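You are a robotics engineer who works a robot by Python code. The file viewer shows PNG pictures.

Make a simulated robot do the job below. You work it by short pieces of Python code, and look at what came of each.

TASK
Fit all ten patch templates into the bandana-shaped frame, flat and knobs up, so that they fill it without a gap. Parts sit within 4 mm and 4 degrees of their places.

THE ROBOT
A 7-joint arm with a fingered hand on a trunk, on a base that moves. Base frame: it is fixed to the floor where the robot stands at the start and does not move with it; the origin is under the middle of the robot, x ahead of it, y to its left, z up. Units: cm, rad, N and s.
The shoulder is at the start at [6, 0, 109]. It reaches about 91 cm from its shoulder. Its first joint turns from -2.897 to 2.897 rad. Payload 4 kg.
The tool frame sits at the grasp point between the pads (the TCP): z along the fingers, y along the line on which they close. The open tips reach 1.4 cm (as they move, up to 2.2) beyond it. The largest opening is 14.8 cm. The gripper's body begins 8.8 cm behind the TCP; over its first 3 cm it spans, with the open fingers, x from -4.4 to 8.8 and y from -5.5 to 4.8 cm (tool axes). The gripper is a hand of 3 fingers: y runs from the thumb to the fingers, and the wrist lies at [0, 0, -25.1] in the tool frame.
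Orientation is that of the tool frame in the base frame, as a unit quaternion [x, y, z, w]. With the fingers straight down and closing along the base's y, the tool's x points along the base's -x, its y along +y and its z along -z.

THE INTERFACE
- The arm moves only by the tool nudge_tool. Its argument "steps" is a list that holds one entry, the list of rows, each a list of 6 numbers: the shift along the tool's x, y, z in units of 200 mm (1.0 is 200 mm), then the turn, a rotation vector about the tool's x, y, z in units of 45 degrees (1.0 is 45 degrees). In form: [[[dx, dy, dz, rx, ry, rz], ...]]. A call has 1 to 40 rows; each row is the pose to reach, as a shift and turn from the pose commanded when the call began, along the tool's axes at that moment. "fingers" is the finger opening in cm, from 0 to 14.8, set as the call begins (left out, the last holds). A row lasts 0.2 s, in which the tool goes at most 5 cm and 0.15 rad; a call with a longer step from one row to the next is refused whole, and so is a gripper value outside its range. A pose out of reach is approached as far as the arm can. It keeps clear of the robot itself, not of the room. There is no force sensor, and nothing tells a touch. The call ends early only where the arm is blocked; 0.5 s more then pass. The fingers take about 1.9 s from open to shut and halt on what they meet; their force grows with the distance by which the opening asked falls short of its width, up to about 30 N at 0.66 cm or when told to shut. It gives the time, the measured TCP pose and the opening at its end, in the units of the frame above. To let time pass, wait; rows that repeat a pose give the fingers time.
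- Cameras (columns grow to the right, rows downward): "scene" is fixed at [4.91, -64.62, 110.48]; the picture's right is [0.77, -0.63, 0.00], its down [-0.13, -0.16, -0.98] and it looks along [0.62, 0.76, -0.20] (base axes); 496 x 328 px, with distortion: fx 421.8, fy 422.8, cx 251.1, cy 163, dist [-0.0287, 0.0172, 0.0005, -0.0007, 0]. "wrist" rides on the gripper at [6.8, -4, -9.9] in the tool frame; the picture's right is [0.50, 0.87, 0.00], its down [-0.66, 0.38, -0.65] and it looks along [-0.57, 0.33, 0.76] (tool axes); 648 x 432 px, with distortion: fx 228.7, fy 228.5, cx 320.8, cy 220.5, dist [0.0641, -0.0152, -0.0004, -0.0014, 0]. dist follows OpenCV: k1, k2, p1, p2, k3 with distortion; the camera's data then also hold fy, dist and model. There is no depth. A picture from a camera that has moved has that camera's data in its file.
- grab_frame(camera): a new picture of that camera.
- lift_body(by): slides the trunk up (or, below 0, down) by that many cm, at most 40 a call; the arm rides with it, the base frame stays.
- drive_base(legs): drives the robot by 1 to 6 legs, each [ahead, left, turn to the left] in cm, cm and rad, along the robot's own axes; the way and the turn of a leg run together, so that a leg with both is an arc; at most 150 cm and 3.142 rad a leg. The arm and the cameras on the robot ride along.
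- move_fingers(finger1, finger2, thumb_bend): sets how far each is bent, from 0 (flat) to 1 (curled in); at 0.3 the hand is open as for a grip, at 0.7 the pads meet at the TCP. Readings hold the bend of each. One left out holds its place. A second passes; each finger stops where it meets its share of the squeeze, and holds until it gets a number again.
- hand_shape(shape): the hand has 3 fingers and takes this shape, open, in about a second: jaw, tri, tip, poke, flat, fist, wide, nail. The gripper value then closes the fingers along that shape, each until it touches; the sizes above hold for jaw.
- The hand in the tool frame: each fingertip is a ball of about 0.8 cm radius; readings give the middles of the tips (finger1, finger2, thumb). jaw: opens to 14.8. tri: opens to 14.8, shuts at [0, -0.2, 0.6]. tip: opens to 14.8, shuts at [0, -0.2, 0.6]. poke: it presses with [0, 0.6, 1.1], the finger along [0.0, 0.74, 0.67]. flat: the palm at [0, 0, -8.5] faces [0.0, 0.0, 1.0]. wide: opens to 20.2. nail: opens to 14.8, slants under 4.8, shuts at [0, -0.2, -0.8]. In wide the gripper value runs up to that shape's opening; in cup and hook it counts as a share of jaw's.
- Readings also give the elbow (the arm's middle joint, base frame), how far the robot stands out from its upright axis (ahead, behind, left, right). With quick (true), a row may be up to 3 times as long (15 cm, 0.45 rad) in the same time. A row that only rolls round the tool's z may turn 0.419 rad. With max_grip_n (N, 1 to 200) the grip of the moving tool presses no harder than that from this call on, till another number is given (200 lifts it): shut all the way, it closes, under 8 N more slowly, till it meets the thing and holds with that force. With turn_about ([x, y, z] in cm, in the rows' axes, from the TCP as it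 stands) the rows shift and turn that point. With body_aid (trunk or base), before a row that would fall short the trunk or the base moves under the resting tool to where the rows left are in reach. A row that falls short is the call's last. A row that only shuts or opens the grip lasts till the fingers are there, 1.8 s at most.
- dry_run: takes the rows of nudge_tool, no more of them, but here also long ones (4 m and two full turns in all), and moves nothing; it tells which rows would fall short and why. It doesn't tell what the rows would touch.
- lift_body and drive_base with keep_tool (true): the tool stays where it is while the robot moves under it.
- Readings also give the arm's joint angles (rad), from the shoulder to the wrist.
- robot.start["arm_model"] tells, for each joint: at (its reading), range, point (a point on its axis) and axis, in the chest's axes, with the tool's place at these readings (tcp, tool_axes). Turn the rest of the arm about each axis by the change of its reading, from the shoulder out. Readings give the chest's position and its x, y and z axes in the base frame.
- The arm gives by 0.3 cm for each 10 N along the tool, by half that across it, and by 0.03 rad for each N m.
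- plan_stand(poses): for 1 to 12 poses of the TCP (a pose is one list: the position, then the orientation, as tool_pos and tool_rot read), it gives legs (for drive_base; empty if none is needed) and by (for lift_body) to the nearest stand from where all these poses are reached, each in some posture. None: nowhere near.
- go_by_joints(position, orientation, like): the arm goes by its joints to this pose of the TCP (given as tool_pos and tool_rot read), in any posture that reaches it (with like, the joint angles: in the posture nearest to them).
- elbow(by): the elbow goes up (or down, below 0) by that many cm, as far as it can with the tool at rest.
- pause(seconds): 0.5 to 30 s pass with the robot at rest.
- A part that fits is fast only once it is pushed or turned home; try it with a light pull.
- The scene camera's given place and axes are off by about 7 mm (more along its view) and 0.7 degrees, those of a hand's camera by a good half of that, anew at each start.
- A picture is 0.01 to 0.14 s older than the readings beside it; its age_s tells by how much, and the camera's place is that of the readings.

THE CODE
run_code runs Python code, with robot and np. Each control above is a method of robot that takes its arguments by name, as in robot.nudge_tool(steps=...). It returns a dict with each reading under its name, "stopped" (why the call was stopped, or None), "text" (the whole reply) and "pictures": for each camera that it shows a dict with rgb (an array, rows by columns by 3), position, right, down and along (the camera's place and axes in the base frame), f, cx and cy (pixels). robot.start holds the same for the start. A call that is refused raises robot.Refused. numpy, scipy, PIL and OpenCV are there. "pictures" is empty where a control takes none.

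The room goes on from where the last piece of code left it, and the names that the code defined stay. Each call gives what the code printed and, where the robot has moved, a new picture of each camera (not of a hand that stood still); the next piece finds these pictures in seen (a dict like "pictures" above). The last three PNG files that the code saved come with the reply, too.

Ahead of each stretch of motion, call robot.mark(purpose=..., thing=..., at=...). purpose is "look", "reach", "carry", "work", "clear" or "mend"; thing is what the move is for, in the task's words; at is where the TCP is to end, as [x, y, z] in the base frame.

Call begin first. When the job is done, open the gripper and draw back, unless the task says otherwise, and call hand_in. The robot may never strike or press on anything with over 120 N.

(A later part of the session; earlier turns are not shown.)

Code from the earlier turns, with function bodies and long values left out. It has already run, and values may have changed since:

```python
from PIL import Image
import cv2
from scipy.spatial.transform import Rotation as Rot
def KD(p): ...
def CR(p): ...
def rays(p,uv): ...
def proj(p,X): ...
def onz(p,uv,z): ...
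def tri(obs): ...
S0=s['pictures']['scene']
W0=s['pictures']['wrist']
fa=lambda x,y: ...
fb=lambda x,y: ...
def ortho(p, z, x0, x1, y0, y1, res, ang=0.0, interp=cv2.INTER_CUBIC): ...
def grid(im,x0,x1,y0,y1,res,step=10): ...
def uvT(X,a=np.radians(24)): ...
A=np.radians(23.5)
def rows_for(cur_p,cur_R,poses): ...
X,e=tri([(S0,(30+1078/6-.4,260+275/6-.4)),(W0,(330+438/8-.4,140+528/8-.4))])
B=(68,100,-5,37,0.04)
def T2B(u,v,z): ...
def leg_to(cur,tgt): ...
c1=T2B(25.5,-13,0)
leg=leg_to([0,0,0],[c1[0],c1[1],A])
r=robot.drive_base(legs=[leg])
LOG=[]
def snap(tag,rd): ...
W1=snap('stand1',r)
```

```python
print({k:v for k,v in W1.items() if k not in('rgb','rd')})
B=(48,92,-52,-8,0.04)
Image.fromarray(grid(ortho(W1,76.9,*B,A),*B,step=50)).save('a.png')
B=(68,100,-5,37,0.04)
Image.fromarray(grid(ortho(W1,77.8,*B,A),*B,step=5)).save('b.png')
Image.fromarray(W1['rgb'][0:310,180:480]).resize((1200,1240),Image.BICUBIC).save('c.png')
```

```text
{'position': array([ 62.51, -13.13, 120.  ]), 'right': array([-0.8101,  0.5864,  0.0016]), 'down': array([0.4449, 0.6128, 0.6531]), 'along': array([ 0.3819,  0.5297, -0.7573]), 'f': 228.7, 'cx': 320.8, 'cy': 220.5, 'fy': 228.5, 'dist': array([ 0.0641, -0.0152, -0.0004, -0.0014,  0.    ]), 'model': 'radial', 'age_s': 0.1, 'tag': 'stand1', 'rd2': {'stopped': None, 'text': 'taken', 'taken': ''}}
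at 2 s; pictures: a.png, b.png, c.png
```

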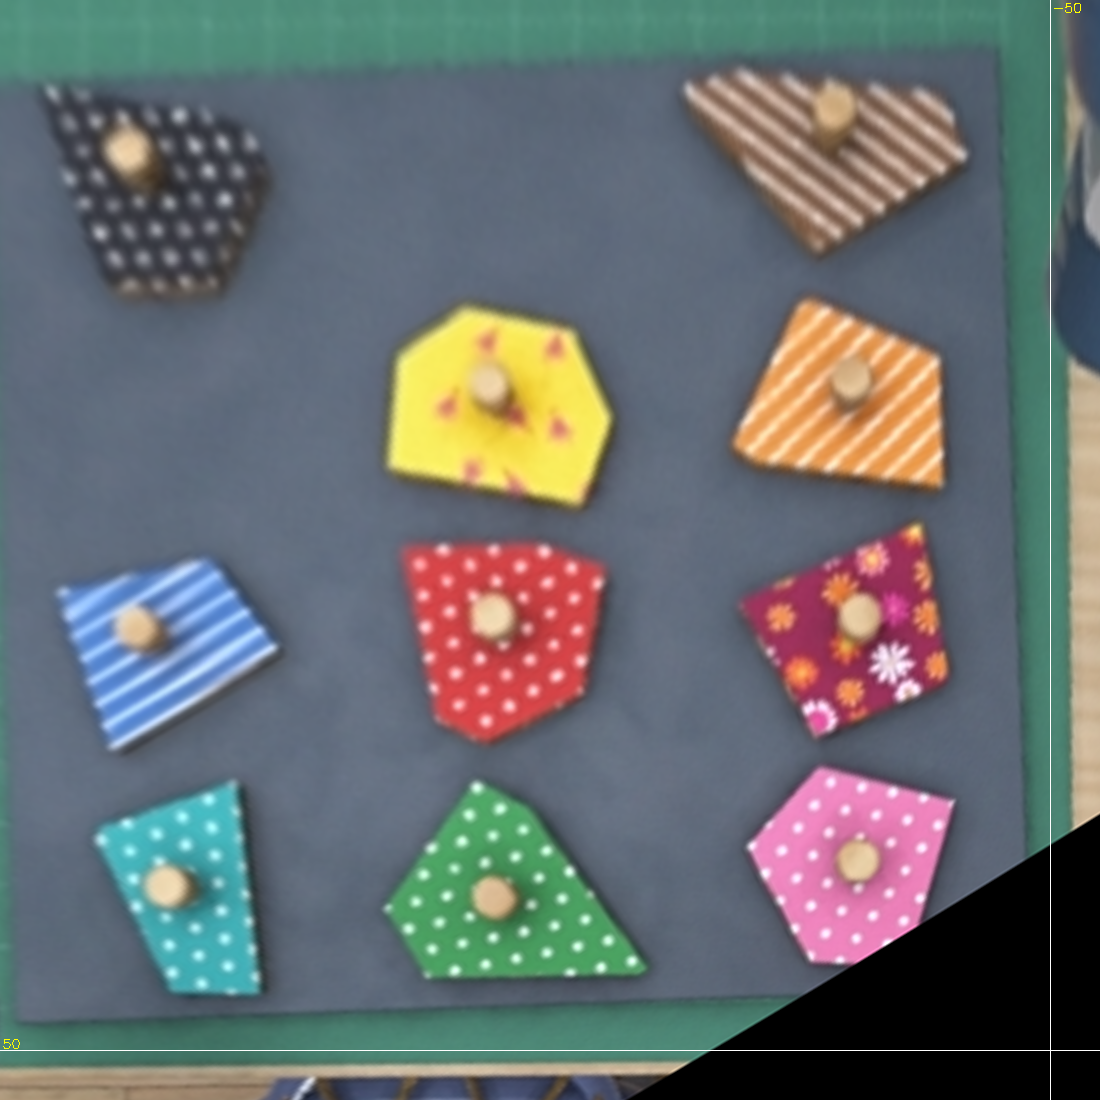

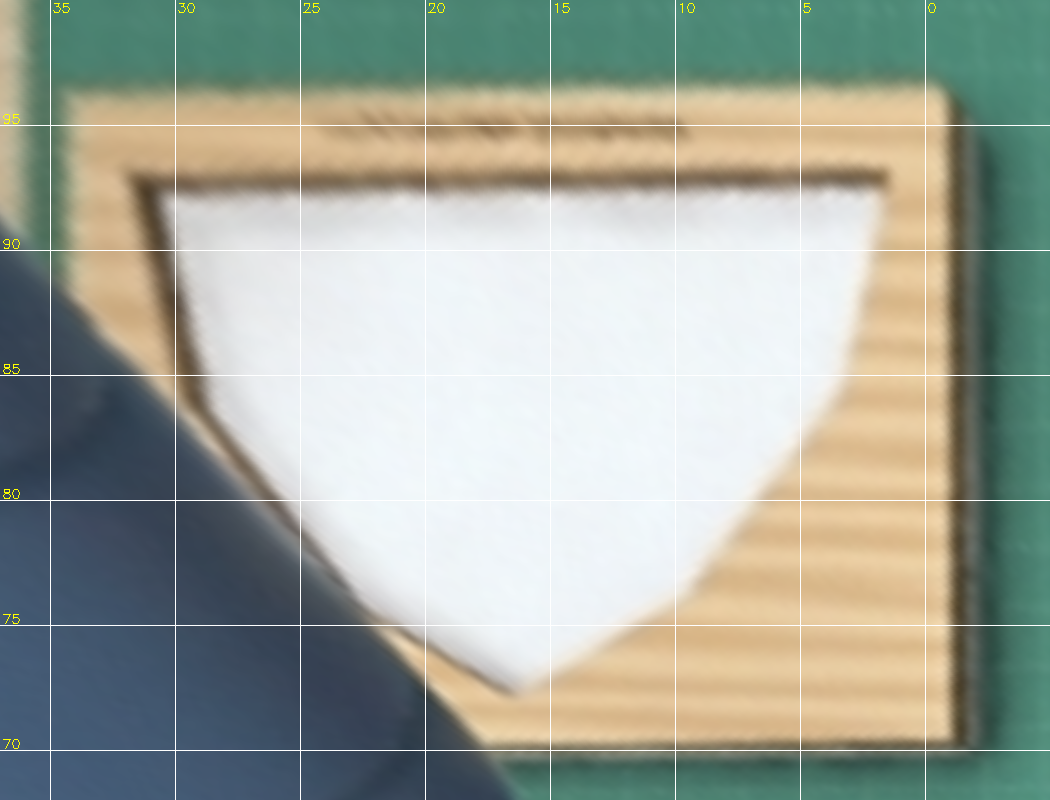

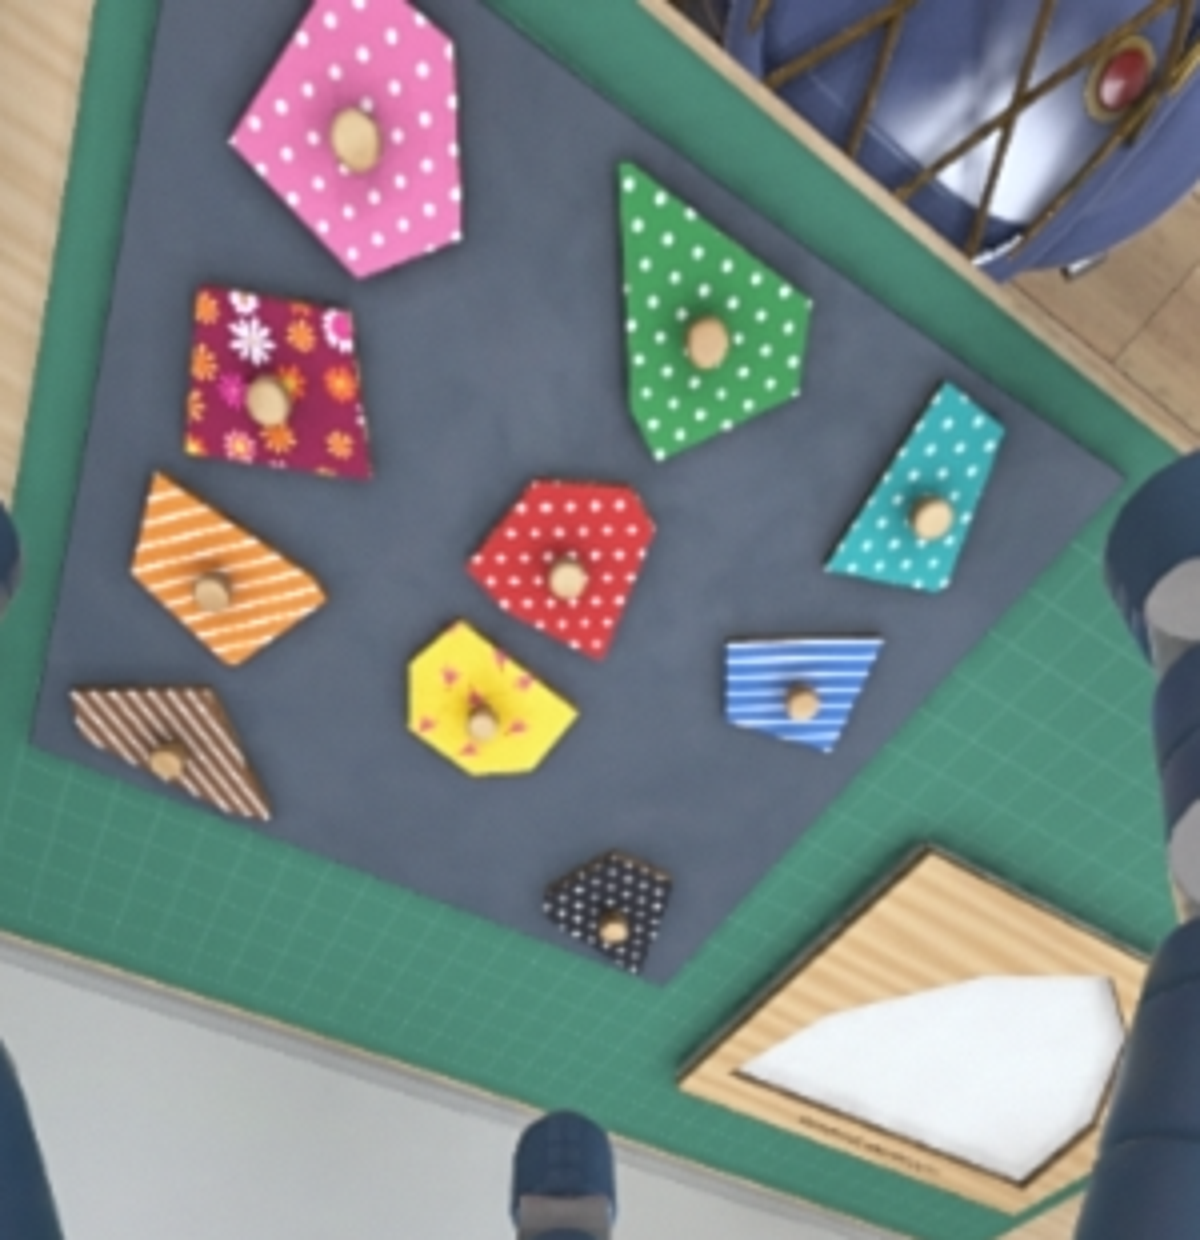

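```python
px={'black':[(42,84),(247,123),(268,172),(222,287),(112,287)],
'brown':[(681,86),(735,66),(940,90),(970,155),(818,251)],
'yellow':[(465,305),(573,329),(613,418),(581,507),(386,469),(397,354)],
'orange':[(806,296),(940,354),(944,488),(755,463),(733,446)],
'blue':[(56,591),(207,557),(278,650),(112,750)],
'red':[(402,547),(547,543),(607,569),(584,695),(482,744),(436,720)],
'mag':[(739,603),(921,521),(949,680),(816,739)],
'teal':[(94,834),(238,779),(261,994),(171,992)],
'green':[(476,779),(526,803),(649,971),(427,979),(384,908)],
'pink':[(821,766),(955,800),(910,965),(811,961),(747,846)]}
def area(P): return 0.5*np.sum(P[:,0]*np.roll(P[:,1],-1)-np.roll(P[:,0],-1)*P[:,1])
def ccw(P): return P if area(P)>0 else P[::-1].copy()
def cent(P):
    c=P[:,0]*np.roll(P[:,1],-1)-np.roll(P[:,0],-1)*P[:,1]
    return ((P+np.roll(P,-1,0))*c[:,None]).sum(0)/(3*c.sum())
PC={k:ccw(np.array([(92-0.04*r_,-8-0.04*c) for c,r_ in v])) for k,v in px.items()}
FR=ccw(np.array([(100-0.04*r_,37-0.04*c) for c,r_ in [(128,174),(890,168),(845,383),(692,595),(518,697),(340,597),(180,388)]]))
def desc(P):
    e=np.roll(P,-1,0)-P; L=np.linalg.norm(e,axis=1); a=np.arctan2(e[:,1],e[:,0])
    an=180-np.degrees((a-np.roll(a,1)+np.pi)%(2*np.pi)-np.pi)
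    return ' '.join('<%.0f> %.2f'%(x,l) for x,l in zip(an,L))
for k,P in PC.items(): print(k,round(area(P),1),cent(P).round(1),desc(P))
print('frame',area(FR),sum(area(P) for P in PC.values()),desc(FR))
try:
    import shapely; print(shapely.__version__)
except Exception as e: print(e)
```

```text
black 49.3 [ 84.5 -14.4] <109> 4.40 <112> 4.95 <135> 2.13 <124> 8.35 <60> 8.59
brown 48.3 [ 86.3 -41.2] <97> 7.19 <98> 2.86 <121> 8.26 <153> 2.30 <71> 8.58
yellow 54.2 [ 75.7 -28. ] <131> 4.62 <96> 7.95 <99> 3.78 <136> 3.90 <127> 4.43 <132> 3.35
orange 44.1 [ 75.9 -42. ] <102> 1.11 <150> 7.63 <81> 5.36 <115> 5.84 <93> 6.67
blue 38.8 [ 66.3 -14.4] <78> 7.75 <84> 4.68 <115> 6.19 <83> 6.74
red 49.2 [ 66.8 -28.1] <129> 2.08 <127> 4.53 <126> 5.12 <103> 2.62 <155> 5.80 <80> 7.05
mag 43.1 [ 66.7 -42.2] <96> 5.82 <104> 6.46 <76> 7.98 <85> 6.25
teal 37.0 [ 56.4 -15.6] <117> 3.60 <83> 8.65 <75> 6.17 <85> 7.03
green 49.2 [ 56.  -28.1] <113> 3.32 <119> 8.89 <56> 8.33 <152> 2.22 <100> 6.34
pink 45.3 [ 57.4 -42.2] <108> 5.26 <121> 3.96 <103> 6.84 <89> 5.53 <119> 4.36
frame 444.6311999999999 458.4016000000008 <156> 10.53 <157> 8.17 <120> 8.07 <156> 10.46 <156> 8.79 <78> 30.48 <77> 8.81
No module named 'shapely'
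at 2 s; pictures: none, as the robot has not moved
```

```python
import time
def R2(t): return np.array([[np.cos(t),-np.sin(t)],[np.sin(t),np.cos(t)]])
def inter(P,Q):
    a,_=cv2.intersectConvexConvex(P.astype(np.float32),Q.astype(np.float32)); return max(a,0)
scl=np.sqrt(area(FR)/sum(area(P) for P in PC.values()))
PL={k:(P-cent(P))*scl for k,P in PC.items()}
def edges(P): return [(P[i],P[(i+1)%len(P)]) for i in range(len(P))]
def contact(P,E):
    tot=0
    a=E[:,0];b=E[:,1];d=b-a;L=np.linalg.norm(d,axis=1);d=d/L[:,None];n=np.c_[-d[:,1],d[:,0]]
    for p,q in edges(P):
        e=(q-p);l=np.linalg.norm(e);e=e/l
        ok=d@e>np.cos(np.radians(8))
        t0=((p-a)*d).sum(1);t1=((q-a)*d).sum(1)
        lo=np.maximum(t0,0);hi=np.minimum(t1,L)
        h0=((p-a)*n).sum(1);h1=((q-a)*n).sum(1)
        hm=h0+(h1-h0)*((lo+hi)/2-t0)/np.where(np.abs(t1-t0)<1e-6,1,t1-t0)
        tot+=np.sum(ok*np.maximum(hi-lo,0)*np.exp(-(hm/0.45)**2))
    return tot
def expand(st):
    placed,sc_=st
    E=edges(FR)+[(b,a) for k,(t,c,P) in placed.items() for a,b in edges(P)]
    EA=np.array(E); out=[]
    for k,P0 in PL.items():
        if k in placed: continue
        for a,b in E:
            th_e=np.arctan2(*(b-a)[::-1])
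            for p,q in edges(P0):
                th=th_e-np.arctan2(*(q-p)[::-1]); R=R2(th)
                for c in (a-R@p,b-R@q):
                    if cv2.pointPolygonTest(FR.astype(np.float32),(float(c[0]),float(c[1])),True)<1.5: continue
                    if any(np.linalg.norm(c-v[1])<4 for v in placed.values()): continue
                    P=P0@R.T+c
                    ov=area(P)-inter(P,FR)
                    if ov>2.5: continue
                    for v in placed.values():
                        if np.linalg.norm(c-v[1])<12: ov+=inter(P,v[2])
                    if ov>3.5: continue
                    ct=contact(P,EA)
                    if ct<8: continue
                    n=dict(placed); n[k]=(th,c,P); out.append((n,sc_+ct-2*ov))
    return out
t0=time.time()
beam=[({},0)]
for lvl in range(10):
    c=[x for st in beam for x in expand(st)]
    c.sort(key=lambda x:-x[1]); seenk=set(); beam=[]
    for st in c:
        key=tuple(sorted((k,int(round(v[1][0]/1.5)),int(round(v[1][1]/1.5)),int(round((v[0]%(2*np.pi))/0.3))) for k,v in st[0].items()))
        if key in seenk: continue
        seenk.add(key); beam.append(st)
        if len(beam)>=60: break
    if not beam: break
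    print(lvl,len(c),round(beam[0][1],1),list(beam[0][0]),round(time.time()-t0,1)); best=beam
COL={'black':(50,50,50),'brown':(150,100,70),'yellow':(240,220,40),'orange':(245,150,50),'blue':(80,130,230),'red':(220,50,50),'mag':(150,20,90),'teal':(40,180,180),'green':(50,160,70),'pink':(245,130,200)}
def draw(pl,F,res=0.04):
    im=np.full((700,900,3),255,np.uint8); f=lambda P:np.round(np.c_[(35-P[:,1])/res,(96-P[:,0])/res]).astype(np.int32)
    for k,P in pl.items():
        cv2.fillPoly(im,[f(P)],COL[k]); 
    for k,P in pl.items(): cv2.polylines(im,[f(P)],True,(0,0,0),1)
    cv2.polylines(im,[f(F)],True,(0,0,255),1); return im
Image.fromarray(draw({k:v[2] for k,v in best[0][0].items()},FR)).save('a.png')
for k,v in best[0][0].items(): print(k,round(np.degrees((v[0]+np.pi)%(2*np.pi)-np.pi)),v[1].round(1))
```

```text
0 140 830.6 ['teal'] 0.5
1 6392 1643.0 ['teal', 'orange'] 28.0
2 4947 2453.4 ['teal', 'mag', 'orange'] 54.9
3 3544 2467.1 ['teal', 'orange', 'green', 'mag'] 78.6
4 1758 3260.2 ['teal', 'mag', 'orange', 'blue', 'pink'] 96.6
5 971 3272.0 ['teal', 'mag', 'orange', 'blue', 'pink', 'red'] 110.2
6 506 3282.0 ['teal', 'mag', 'orange', 'blue', 'pink', 'red', 'green'] 120.3
7 171 3291.7 ['teal', 'mag', 'orange', 'blue', 'pink', 'red', 'black', 'green'] 127.3
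8 1 3290.0 ['teal', 'mag', 'orange', 'blue', 'pink', 'black', 'brown', 'red', 'green'] 131.1
teal -149 [82.4 25.3]
mag -126 [89.4  5.2]
orange 62 [80.6  9.7]
blue -157 [75.9 15.9]
pink -20 [78.8 21. ]
black 11 [90.  26.5]
brown -133 [90.2 19.3]
red 44 [84.2 16.9]
green 69 [89.1 11.5]
at 2 s; pictures: a.png
```

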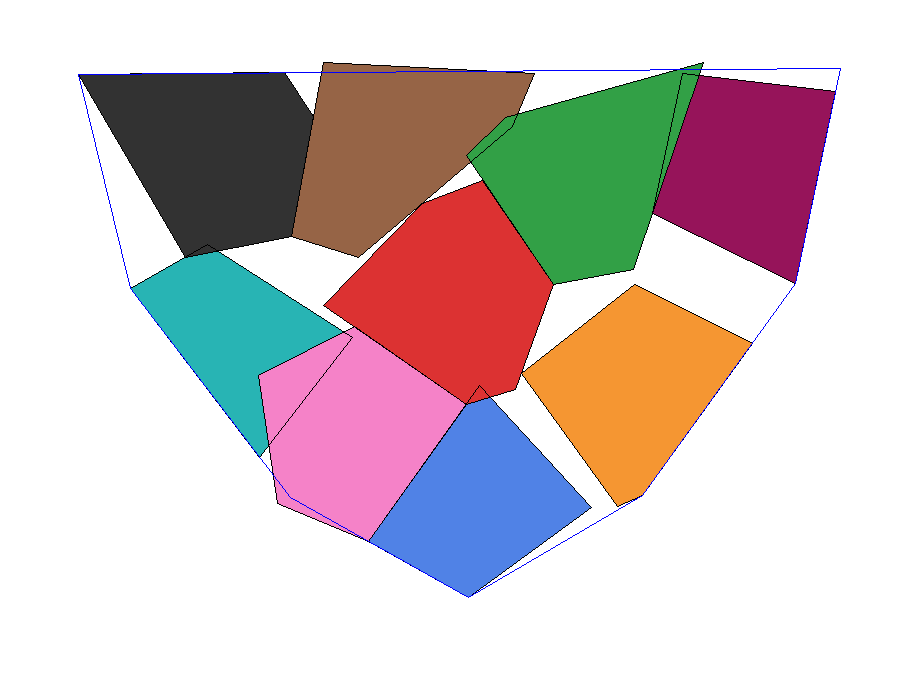

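```python
def normals(P):
    e=np.roll(P,-1,0)-P; n=np.c_[e[:,1],-e[:,0]]; n/=np.linalg.norm(n,axis=1,keepdims=True); return n,(n*P).sum(1)
def sep(P,Q,nP=None,nQ=None):
    n,d=nP or normals(P); s1=((Q@n.T)-d).min(0).max()
    n,d=nQ or normals(Q); s2=((P@n.T)-d).min(0).max()
    return max(s1,s2)
nF=normals(FR)
def expand(st):
    placed,sc_=st
    E=edges(FR)+[(b,a) for k,v in placed.items() for a,b in edges(v[2])]
    EA=np.array(E); out=[]
    for k,P0 in PL.items():
        if k in placed: continue
        for a,b in E:
            th_e=np.arctan2(*(b-a)[::-1])
            for p,q in edges(P0):
                if np.linalg.norm(q-p)<3: continue
                th=th_e-np.arctan2(*(q-p)[::-1]); R=R2(th); PR=P0@R.T
                for c in (a-R@p,b-R@q):
                    P=PR+c
                    o=(P@nF[0].T-nF[1]).max()
                    if o>0.7: continue
                    if any(np.hypot(*(c-v[1]))<4 for v in placed.values()): continue
                    nP=normals(P); pen=max(o,0); bad=False
                    for v in placed.values():
                        if np.hypot(*(c-v[1]))<12:
                            d=-sep(P,v[2],nP,v[3])
                            if d>0.7: bad=True;break
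                            pen+=max(d,0)
                    if bad: continue
                    ct=contact(P,EA)
                    if ct<9: continue
                    n=dict(placed); n[k]=(th,c,P,nP); out.append((n,sc_+ct-3*pen))
    return out
t0=time.time()
beam=[({},0)]
for lvl in range(10):
    c=[x for st in beam for x in expand(st)]
    c.sort(key=lambda x:-x[1]); seenk=set(); beam=[]
    for st in c:
        key=tuple(sorted((k,int(round(v[1][0]/1.5)),int(round(v[1][1]/1.5)),int(round((v[0]%(2*np.pi))/0.3))) for k,v in st[0].items()))
        if key in seenk: continue
        seenk.add(key); beam.append(st)
        if len(beam)>=60: break
    if not beam: break
    print(lvl,len(c),round(beam[0][1],1),list(beam[0][0]),round(time.time()-t0,1)); best=beam
Image.fromarray(draw({k:v[2] for k,v in best[0][0].items()},FR)).save('a.png')
for k,v in best[0][0].items(): print(k,round(np.degrees((v[0]+np.pi)%(2*np.pi)-np.pi)),v[1].round(1))
```

```text
0 60 14.4 ['teal'] 0.4
1 2049 30.2 ['blue', 'green'] 13.2
2 2177 44.6 ['blue', 'green', 'teal'] 31.9
3 1744 60.5 ['brown', 'red', 'orange', 'mag'] 50.4
4 1512 76.7 ['green', 'blue', 'yellow', 'black', 'brown'] 68.5
5 1232 92.9 ['green', 'blue', 'yellow', 'black', 'brown', 'red'] 83.8
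6 1105 107.9 ['green', 'blue', 'yellow', 'mag', 'teal', 'black', 'brown'] 96.5
7 885 125.8 ['green', 'blue', 'yellow', 'black', 'brown', 'red', 'orange', 'mag'] 105.2
8 702 142.3 ['green', 'blue', 'mag', 'teal', 'yellow', 'black', 'brown', 'red', 'orange'] 110.0
9 435 164.6 ['blue', 'green', 'brown', 'black', 'red', 'orange', 'mag', 'teal', 'pink', 'yellow'] 112.6
blue 149 [90.6  5.2]
green -72 [84.4  7.1]
brown -143 [76.3 14.1]
black -179 [82.3 12.8]
red 148 [78.4 20.4]
orange -45 [83.5 25.5]
mag 80 [89.8 28. ]
teal 83 [90.7 21.4]
pink 127 [85.6 19.3]
yellow -168 [90. 13.]
at 2 s; pictures: a.png
```

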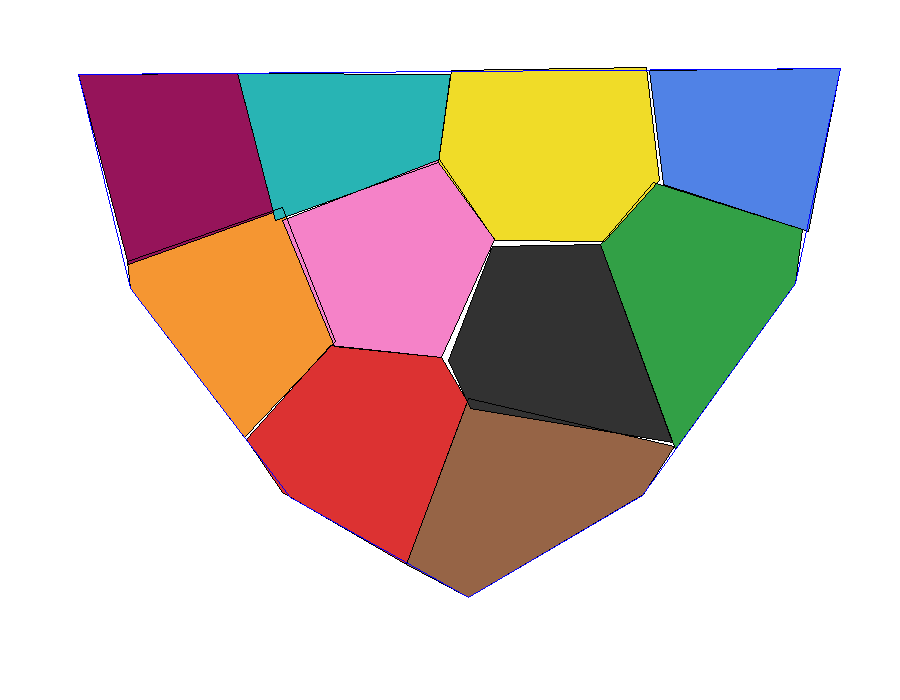

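```python
SOL={k:(float((v[0]+np.pi)%(2*np.pi)-np.pi),v[1].copy()) for k,v in best[0][0].items()}
RD=np.diag([-1.,1.,-1.]); RA=Rot.from_euler('z',A).as_matrix()
def Rtool(psi): return Rot.from_euler('z',A+psi).as_matrix()@RD
LAST=r
def pose(rd=None):
    rd=rd or LAST; return np.array(rd['tool_pos'],float),Rot.from_quat(rd['tool_rot']).as_matrix()
def tpose(rd=None):
    p,R=pose(rd); M=RA.T@R@RD; rv=Rot.from_matrix(M).as_euler('zyx'); 
    psi=np.arctan2(M[1,0]-M[0,1],M[0,0]+M[1,1]); z=RA.T@R[:,2]
    return RA.T@p,psi,z[:2]
PSI=tpose()[1]   # unwrapped yaw
from scipy.interpolate import PchipInterpolator
def path(wps,vmax=4.2,wmax=0.135,nmin=2,ramp=2.5):
    # wps: list of (u,v,z,psi) beginning with the present pose; smooth curve, eased speed
    W=np.array(wps,float)
    seg=np.maximum(np.linalg.norm(np.diff(W[:,:3],axis=0),axis=1)/vmax,np.abs(np.diff(W[:,3]))/wmax)+1e-6
    t=np.r_[0,np.cumsum(seg)]
    f=PchipInterpolator(t,W) if len(W)>2 else (lambda x:W[0]+(W[1]-W[0])*(np.asarray(x)/t[-1])[:,None])
    tt=np.linspace(0,t[-1],600); Q=f(tt)
    ds=np.maximum(np.linalg.norm(np.diff(Q[:,:3],axis=0),axis=1)/vmax,np.abs(np.diff(Q[:,3]))/wmax)
    S=np.r_[0,np.cumsum(ds)]
    n=nmin
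    while True:
        k=np.arange(n)+0.5; w=np.minimum(1,np.minimum(k+.5,n-k+.3)/ramp)
        if w.sum()>=S[-1]: break
        n+=1
    return f(np.interp(np.cumsum(w)/w.sum()*S[-1],S,tt))
def mkrows(Q):
    p,R=pose(); 
    return rows_for(p,R,[(RA@q[:3],Rtool(q[3])) for q in Q])
def go(wps,fingers=None,dry=False,tag=None,grip=None,extra=0,**kw):
    global LAST,PSI
    p,psi,_=tpose(); psi=PSI+(psi-PSI+np.pi)%(2*np.pi)-np.pi
    Q=path([np.r_[p,psi]]+[np.array(w,float) for w in wps],**kw)
    rows=mkrows(Q); rows+= [rows[-1]]*extra
    if dry: return len(rows),robot.dry_run(steps=[rows])['text']
    args={}
    if fingers is not None: args['fingers']=fingers
    if grip is not None: args['max_grip_n']=grip
    LAST=robot.nudge_tool(steps=[rows],**args); PSI=Q[-1][3]
    return report(tag,len(rows))
def report(tag=None,n=None):
    p,psi,z=tpose()
    print(tag,'rows',n,'t',LAST['t'],'stopped',LAST['stopped'],'uvz',p.round(2),'psi',round(np.degrees(psi),2),'tilt',np.degrees(z).round(2),'w',LAST['width'],'j',LAST['joint angles'],'trunk',LAST['trunk travel left (down, up)'])
    if tag: return snap(tag,LAST)
print(tpose())
print(go([(73,-38,97,0)],dry=True))
print(go([(73,-38,97,0),(86.3,-41.2,85,0),(86.3,-41.2,78.5,0)],dry=True))
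robot.mark(purpose='reach',thing='brown striped patch template',at=[float(x) for x in T2B(86.3,-41.2,79)])
W2=go([(73,-38,97,0)],tag='way1')
print(LAST['text']); print(LAST['pictures'].keys())
```

```text
(array([ 58.88224842, -33.00682537, 109.94      ]), np.float64(0.010916895876854653), array([-0.00196012,  0.00039656]))
(7, 'every row is in reach\nfingertips at the last pose, as now bent (base frame): [[73.9, -4.8, 96.5], [86.9, 0.9, 96.5], [85.3, -13.2, 96.5]]')
(13, 'every row is in reach\nfingertips at the last pose, as now bent (base frame): [[87.4, -2.4, 78.0], [100.4, 3.3, 78.0], [98.8, -10.8, 78.0]]')
way1 rows 7 t 4.8 stopped None uvz [ 73.01 -37.78  97.12] psi 0.27 tilt [0.25 0.07] w 14.83 j [0.155, 0.576, -0.545, 1.616, 0.337, 1.038, -2.363] trunk [-52.5, 6.5]
t: 4.8
tool_pos: [82.02, -5.53, 97.12]
tool_rot: [-0.206, 0.979, 0.001, 0.002]
width: 14.83
shape: jaw
bend: [0.3, 0.3, 0.3]
fingertips: [[7.09, 4.16, 0.59], [-7.1, 4.05, 0.63], [-0.1, -8.21, 0.62]]
joint angles: [0.155, 0.576, -0.545, 1.616, 0.337, 1.038, -2.363]
elbow: [53.98, 4.07, 135.45]
joints allow a turn about the tool's z of: [5.934, -1.571]
trunk travel left (down, up): [-52.5, 6.5]
robot x, y, heading: [27.6, -2.2, 0.42]
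stands out: [56.4, 33.9, 33.0, 34.6]
chest position: [27.79, -1.9, 109.07]
chest axes: [[0.9128, 0.4085, -0.0001], [-0.4085, 0.9128, 0.0], [0.0001, 0.0001, 1.0]]
dict_keys([])
at 5 s; pictures: scene, wrist
```

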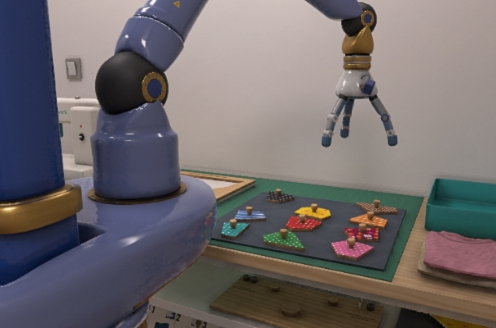

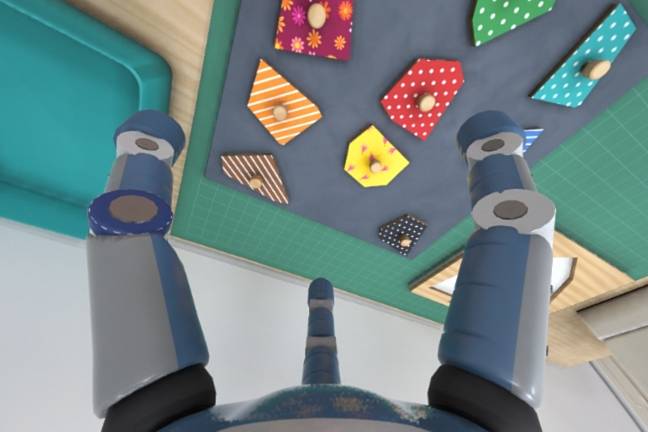

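```python
def crop(p,x0,y0,x1,y1,k,name):
    im=cv2.resize(p['rgb'][y0:y1,x0:x1],None,fx=k,fy=k,interpolation=cv2.INTER_CUBIC); Image.fromarray(im).save(name)
    return lambda x,y:(x0+(x+.5)/k-.5,y0+(y+.5)/k-.5)
f2=crop(W2,200,0,480,270,4,'a.png')
f1=crop(W1,180,60,440,250,5,'b.png')
B=(60,92,-52,-8,0.04)
Image.fromarray(grid(ortho(W2,76.9,*B,A),*B,step=50)).save('c.png')
```

```text
at 5 s; pictures: a.png, b.png, c.png
```

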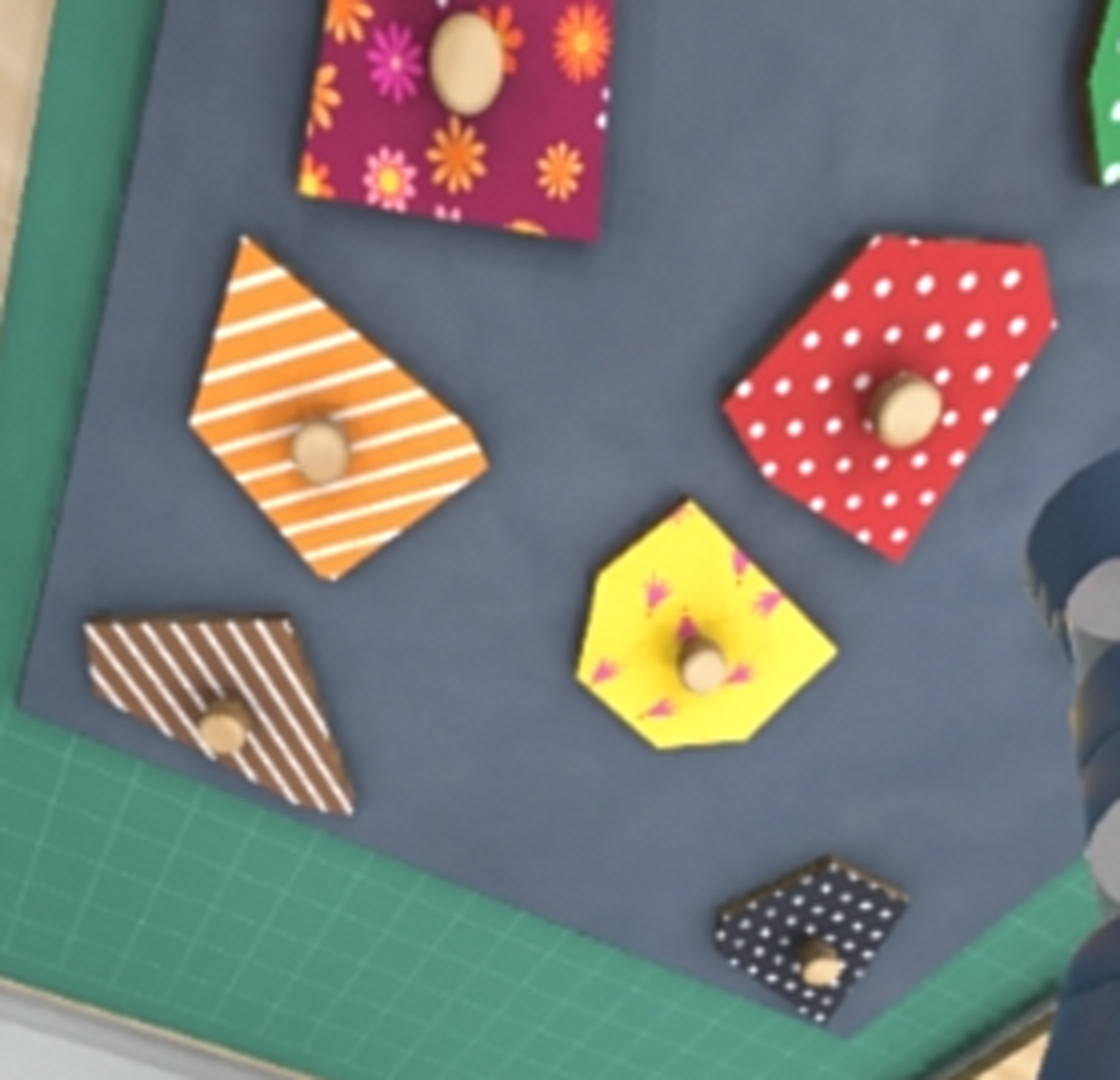

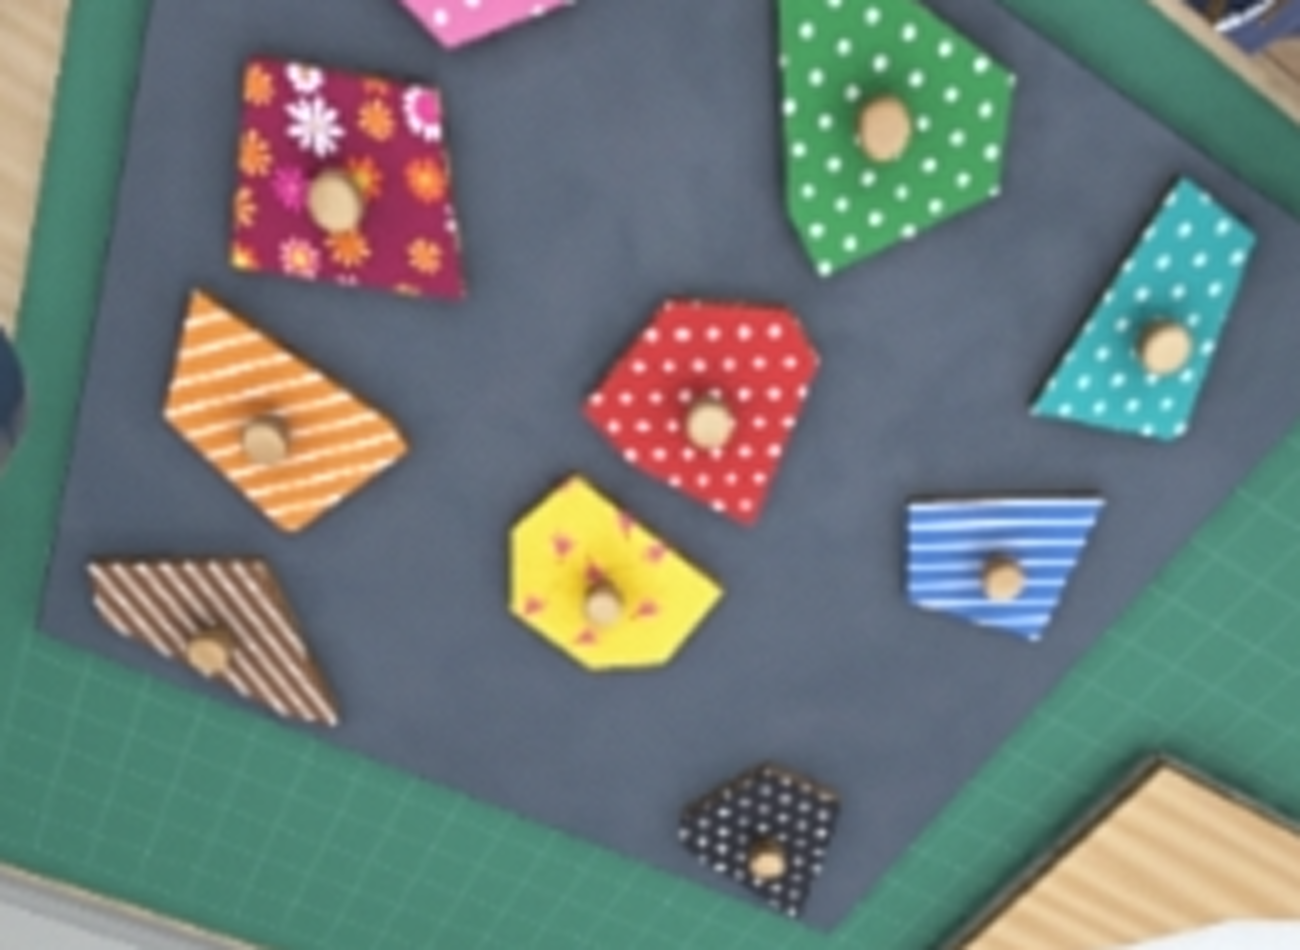

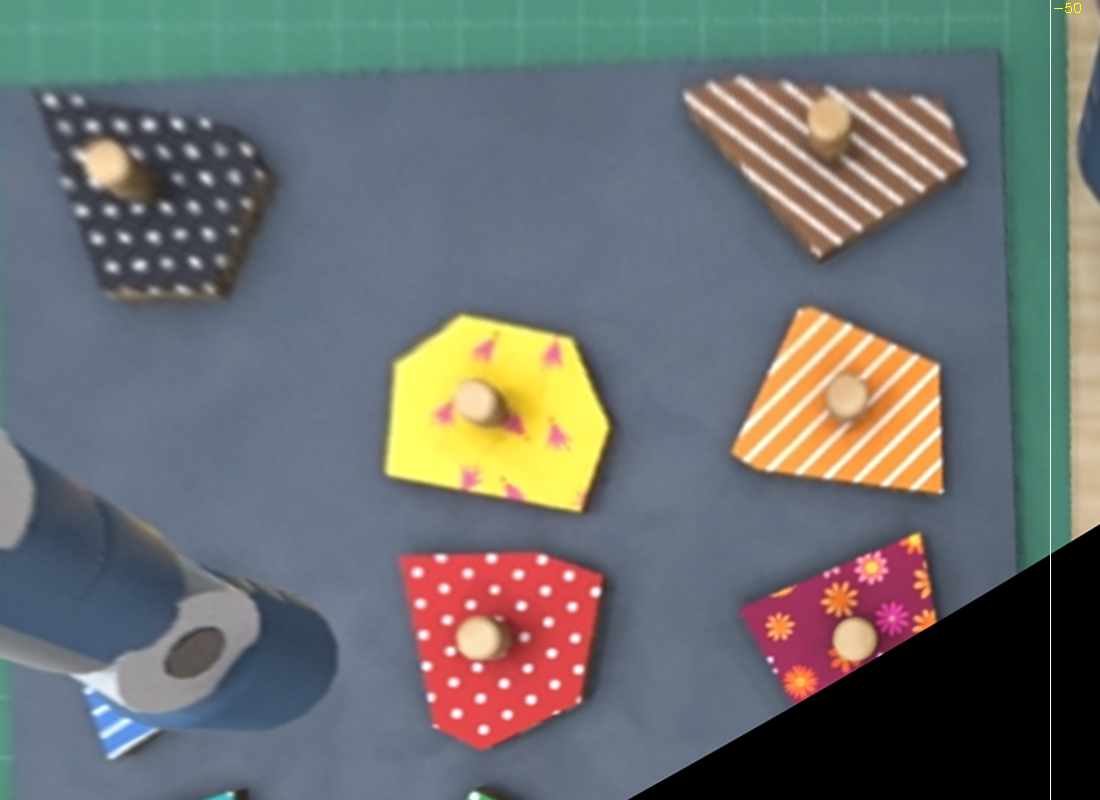

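```python
prs={'kbrown':((223,733),(207,655)),'korange':((320,451),(264,442)),'kyel':((703,669),(603,606)),'kred':((907,412),(709,425)),'kmag':((466,64),(335,202)),'kblack':((822,968),(767,863)),
'or1':((244,234),(196,288)),'or2':((190,423),(163,413)),'or3':((489,466),(409,448)),'y1':((689,498),(577,475)),'y2':((838,651),(723,593)),'r1':((722,406),(583,407)),'r2':((897,563),(752,526)),'m1':((599,243),(466,299)),'br':((353,814),(340,724)),'mat':((20,706),(38,630)),'mat2':((847,1040),(828,933))}
for k,(a,b) in prs.items():
    X,e=tri([(W2,f2(*a)),(W1,f1(*b))]); print(k,(RA.T@X).round(2),e)
```

```text
kbrown [ 85.25 -41.13  79.81] [array([0.1, 0.5]), array([-0.1, -0.3])]
korange [ 75.31 -41.82  79.43] [array([0.4, 0.5]), array([-0.3, -0.3])]
kyel [ 75.27 -28.09  79.07] [array([0.1, 0.4]), array([-0.1, -0.3])]
kred [ 66.48 -28.28  79.25] [array([0.1, 0.8]), array([-0.2, -0.5])]
kmag [ 66.42 -42.11  79.36] [array([0.4, 0.6]), array([-0.3, -0.3])]
kblack [ 83.97 -14.53  79.2 ] [array([-0.1,  0.6]), array([ 0.1, -0.4])]
or1 [ 72.1  -45.53  77.69] [array([0.3, 0.4]), array([-0.2, -0.2])]
or2 [ 77.   -45.38  77.96] [array([0., 0.]), array([-0., -0.])]
or3 [ 73.7  -37.29  77.69] [array([0.2, 0.5]), array([-0.2, -0.3])]
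y1 [ 71.52 -31.31  77.29] [array([0.2, 0.9]), array([-0.2, -0.5])]
y2 [ 72.95 -23.73  77.57] [array([0.1, 0.7]), array([-0.1, -0.5])]
r1 [ 68.95 -32.26  77.56] [array([0. , 0.2]), array([-0. , -0.1])]
r2 [ 69.78 -24.28  77.49] [array([0.1, 0.7]), array([-0.1, -0.4])]
m1 [ 67.63 -37.5   77.55] [array([0.3, 0.6]), array([-0.2, -0.3])]
br [ 88.32 -35.22  76.92] [array([0. , 0.5]), array([-0. , -0.4])]
mat [ 88.85 -47.52  78.28] [array([0.3, 0.4]), array([-0.2, -0.2])]
mat2 [88.81 -7.32 76.7 ] [array([-0. ,  0.2]), array([ 0. , -0.1])]
at 5 s; pictures: none, as the robot has not moved
```

```python
W3=go([(85.6,-41.2,84.0,0)],fingers=4.5,tag='hover_brown')
print(LAST['text'])
f3=crop(W3,160,40,480,300,4,'a.png')
```

```text
hover_brown rows 7 t 6.7 stopped None uvz [ 85.66 -41.09  83.85] psi -0.18 tilt [-0.34  0.07] w 5.36 j [0.295, 1.141, -0.436, 0.951, 0.436, 1.134, -2.241] trunk [-52.5, 6.5]
t: 6.7
tool_pos: [94.94, -3.52, 83.85]
tool_rot: [-0.202, 0.979, 0.0, -0.003]
width: 5.36
shape: jaw
bend: [0.56, 0.57, 0.54]
fingertips: [[2.92, 1.69, 0.58], [-2.75, 1.61, 0.59], [-0.03, -3.98, 0.58]]
joint angles: [0.295, 1.141, -0.436, 0.951, 0.436, 1.134, -2.241]
elbow: [65.2, 2.86, 119.8]
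joints allow a turn about the tool's z of: [5.411, -1.222]
trunk travel left (down, up): [-52.5, 6.5]
robot x, y, heading: [27.6, -2.2, 0.42]
stands out: [67.2, 33.9, 33.0, 36.5]
chest position: [27.87, -1.91, 109.02]
chest axes: [[0.9128, 0.4085, -0.0001], [-0.4085, 0.9128, 0.0], [0.0001, 0.0001, 1.0]]
at 7 s; pictures: scene, wrist, a.png
```

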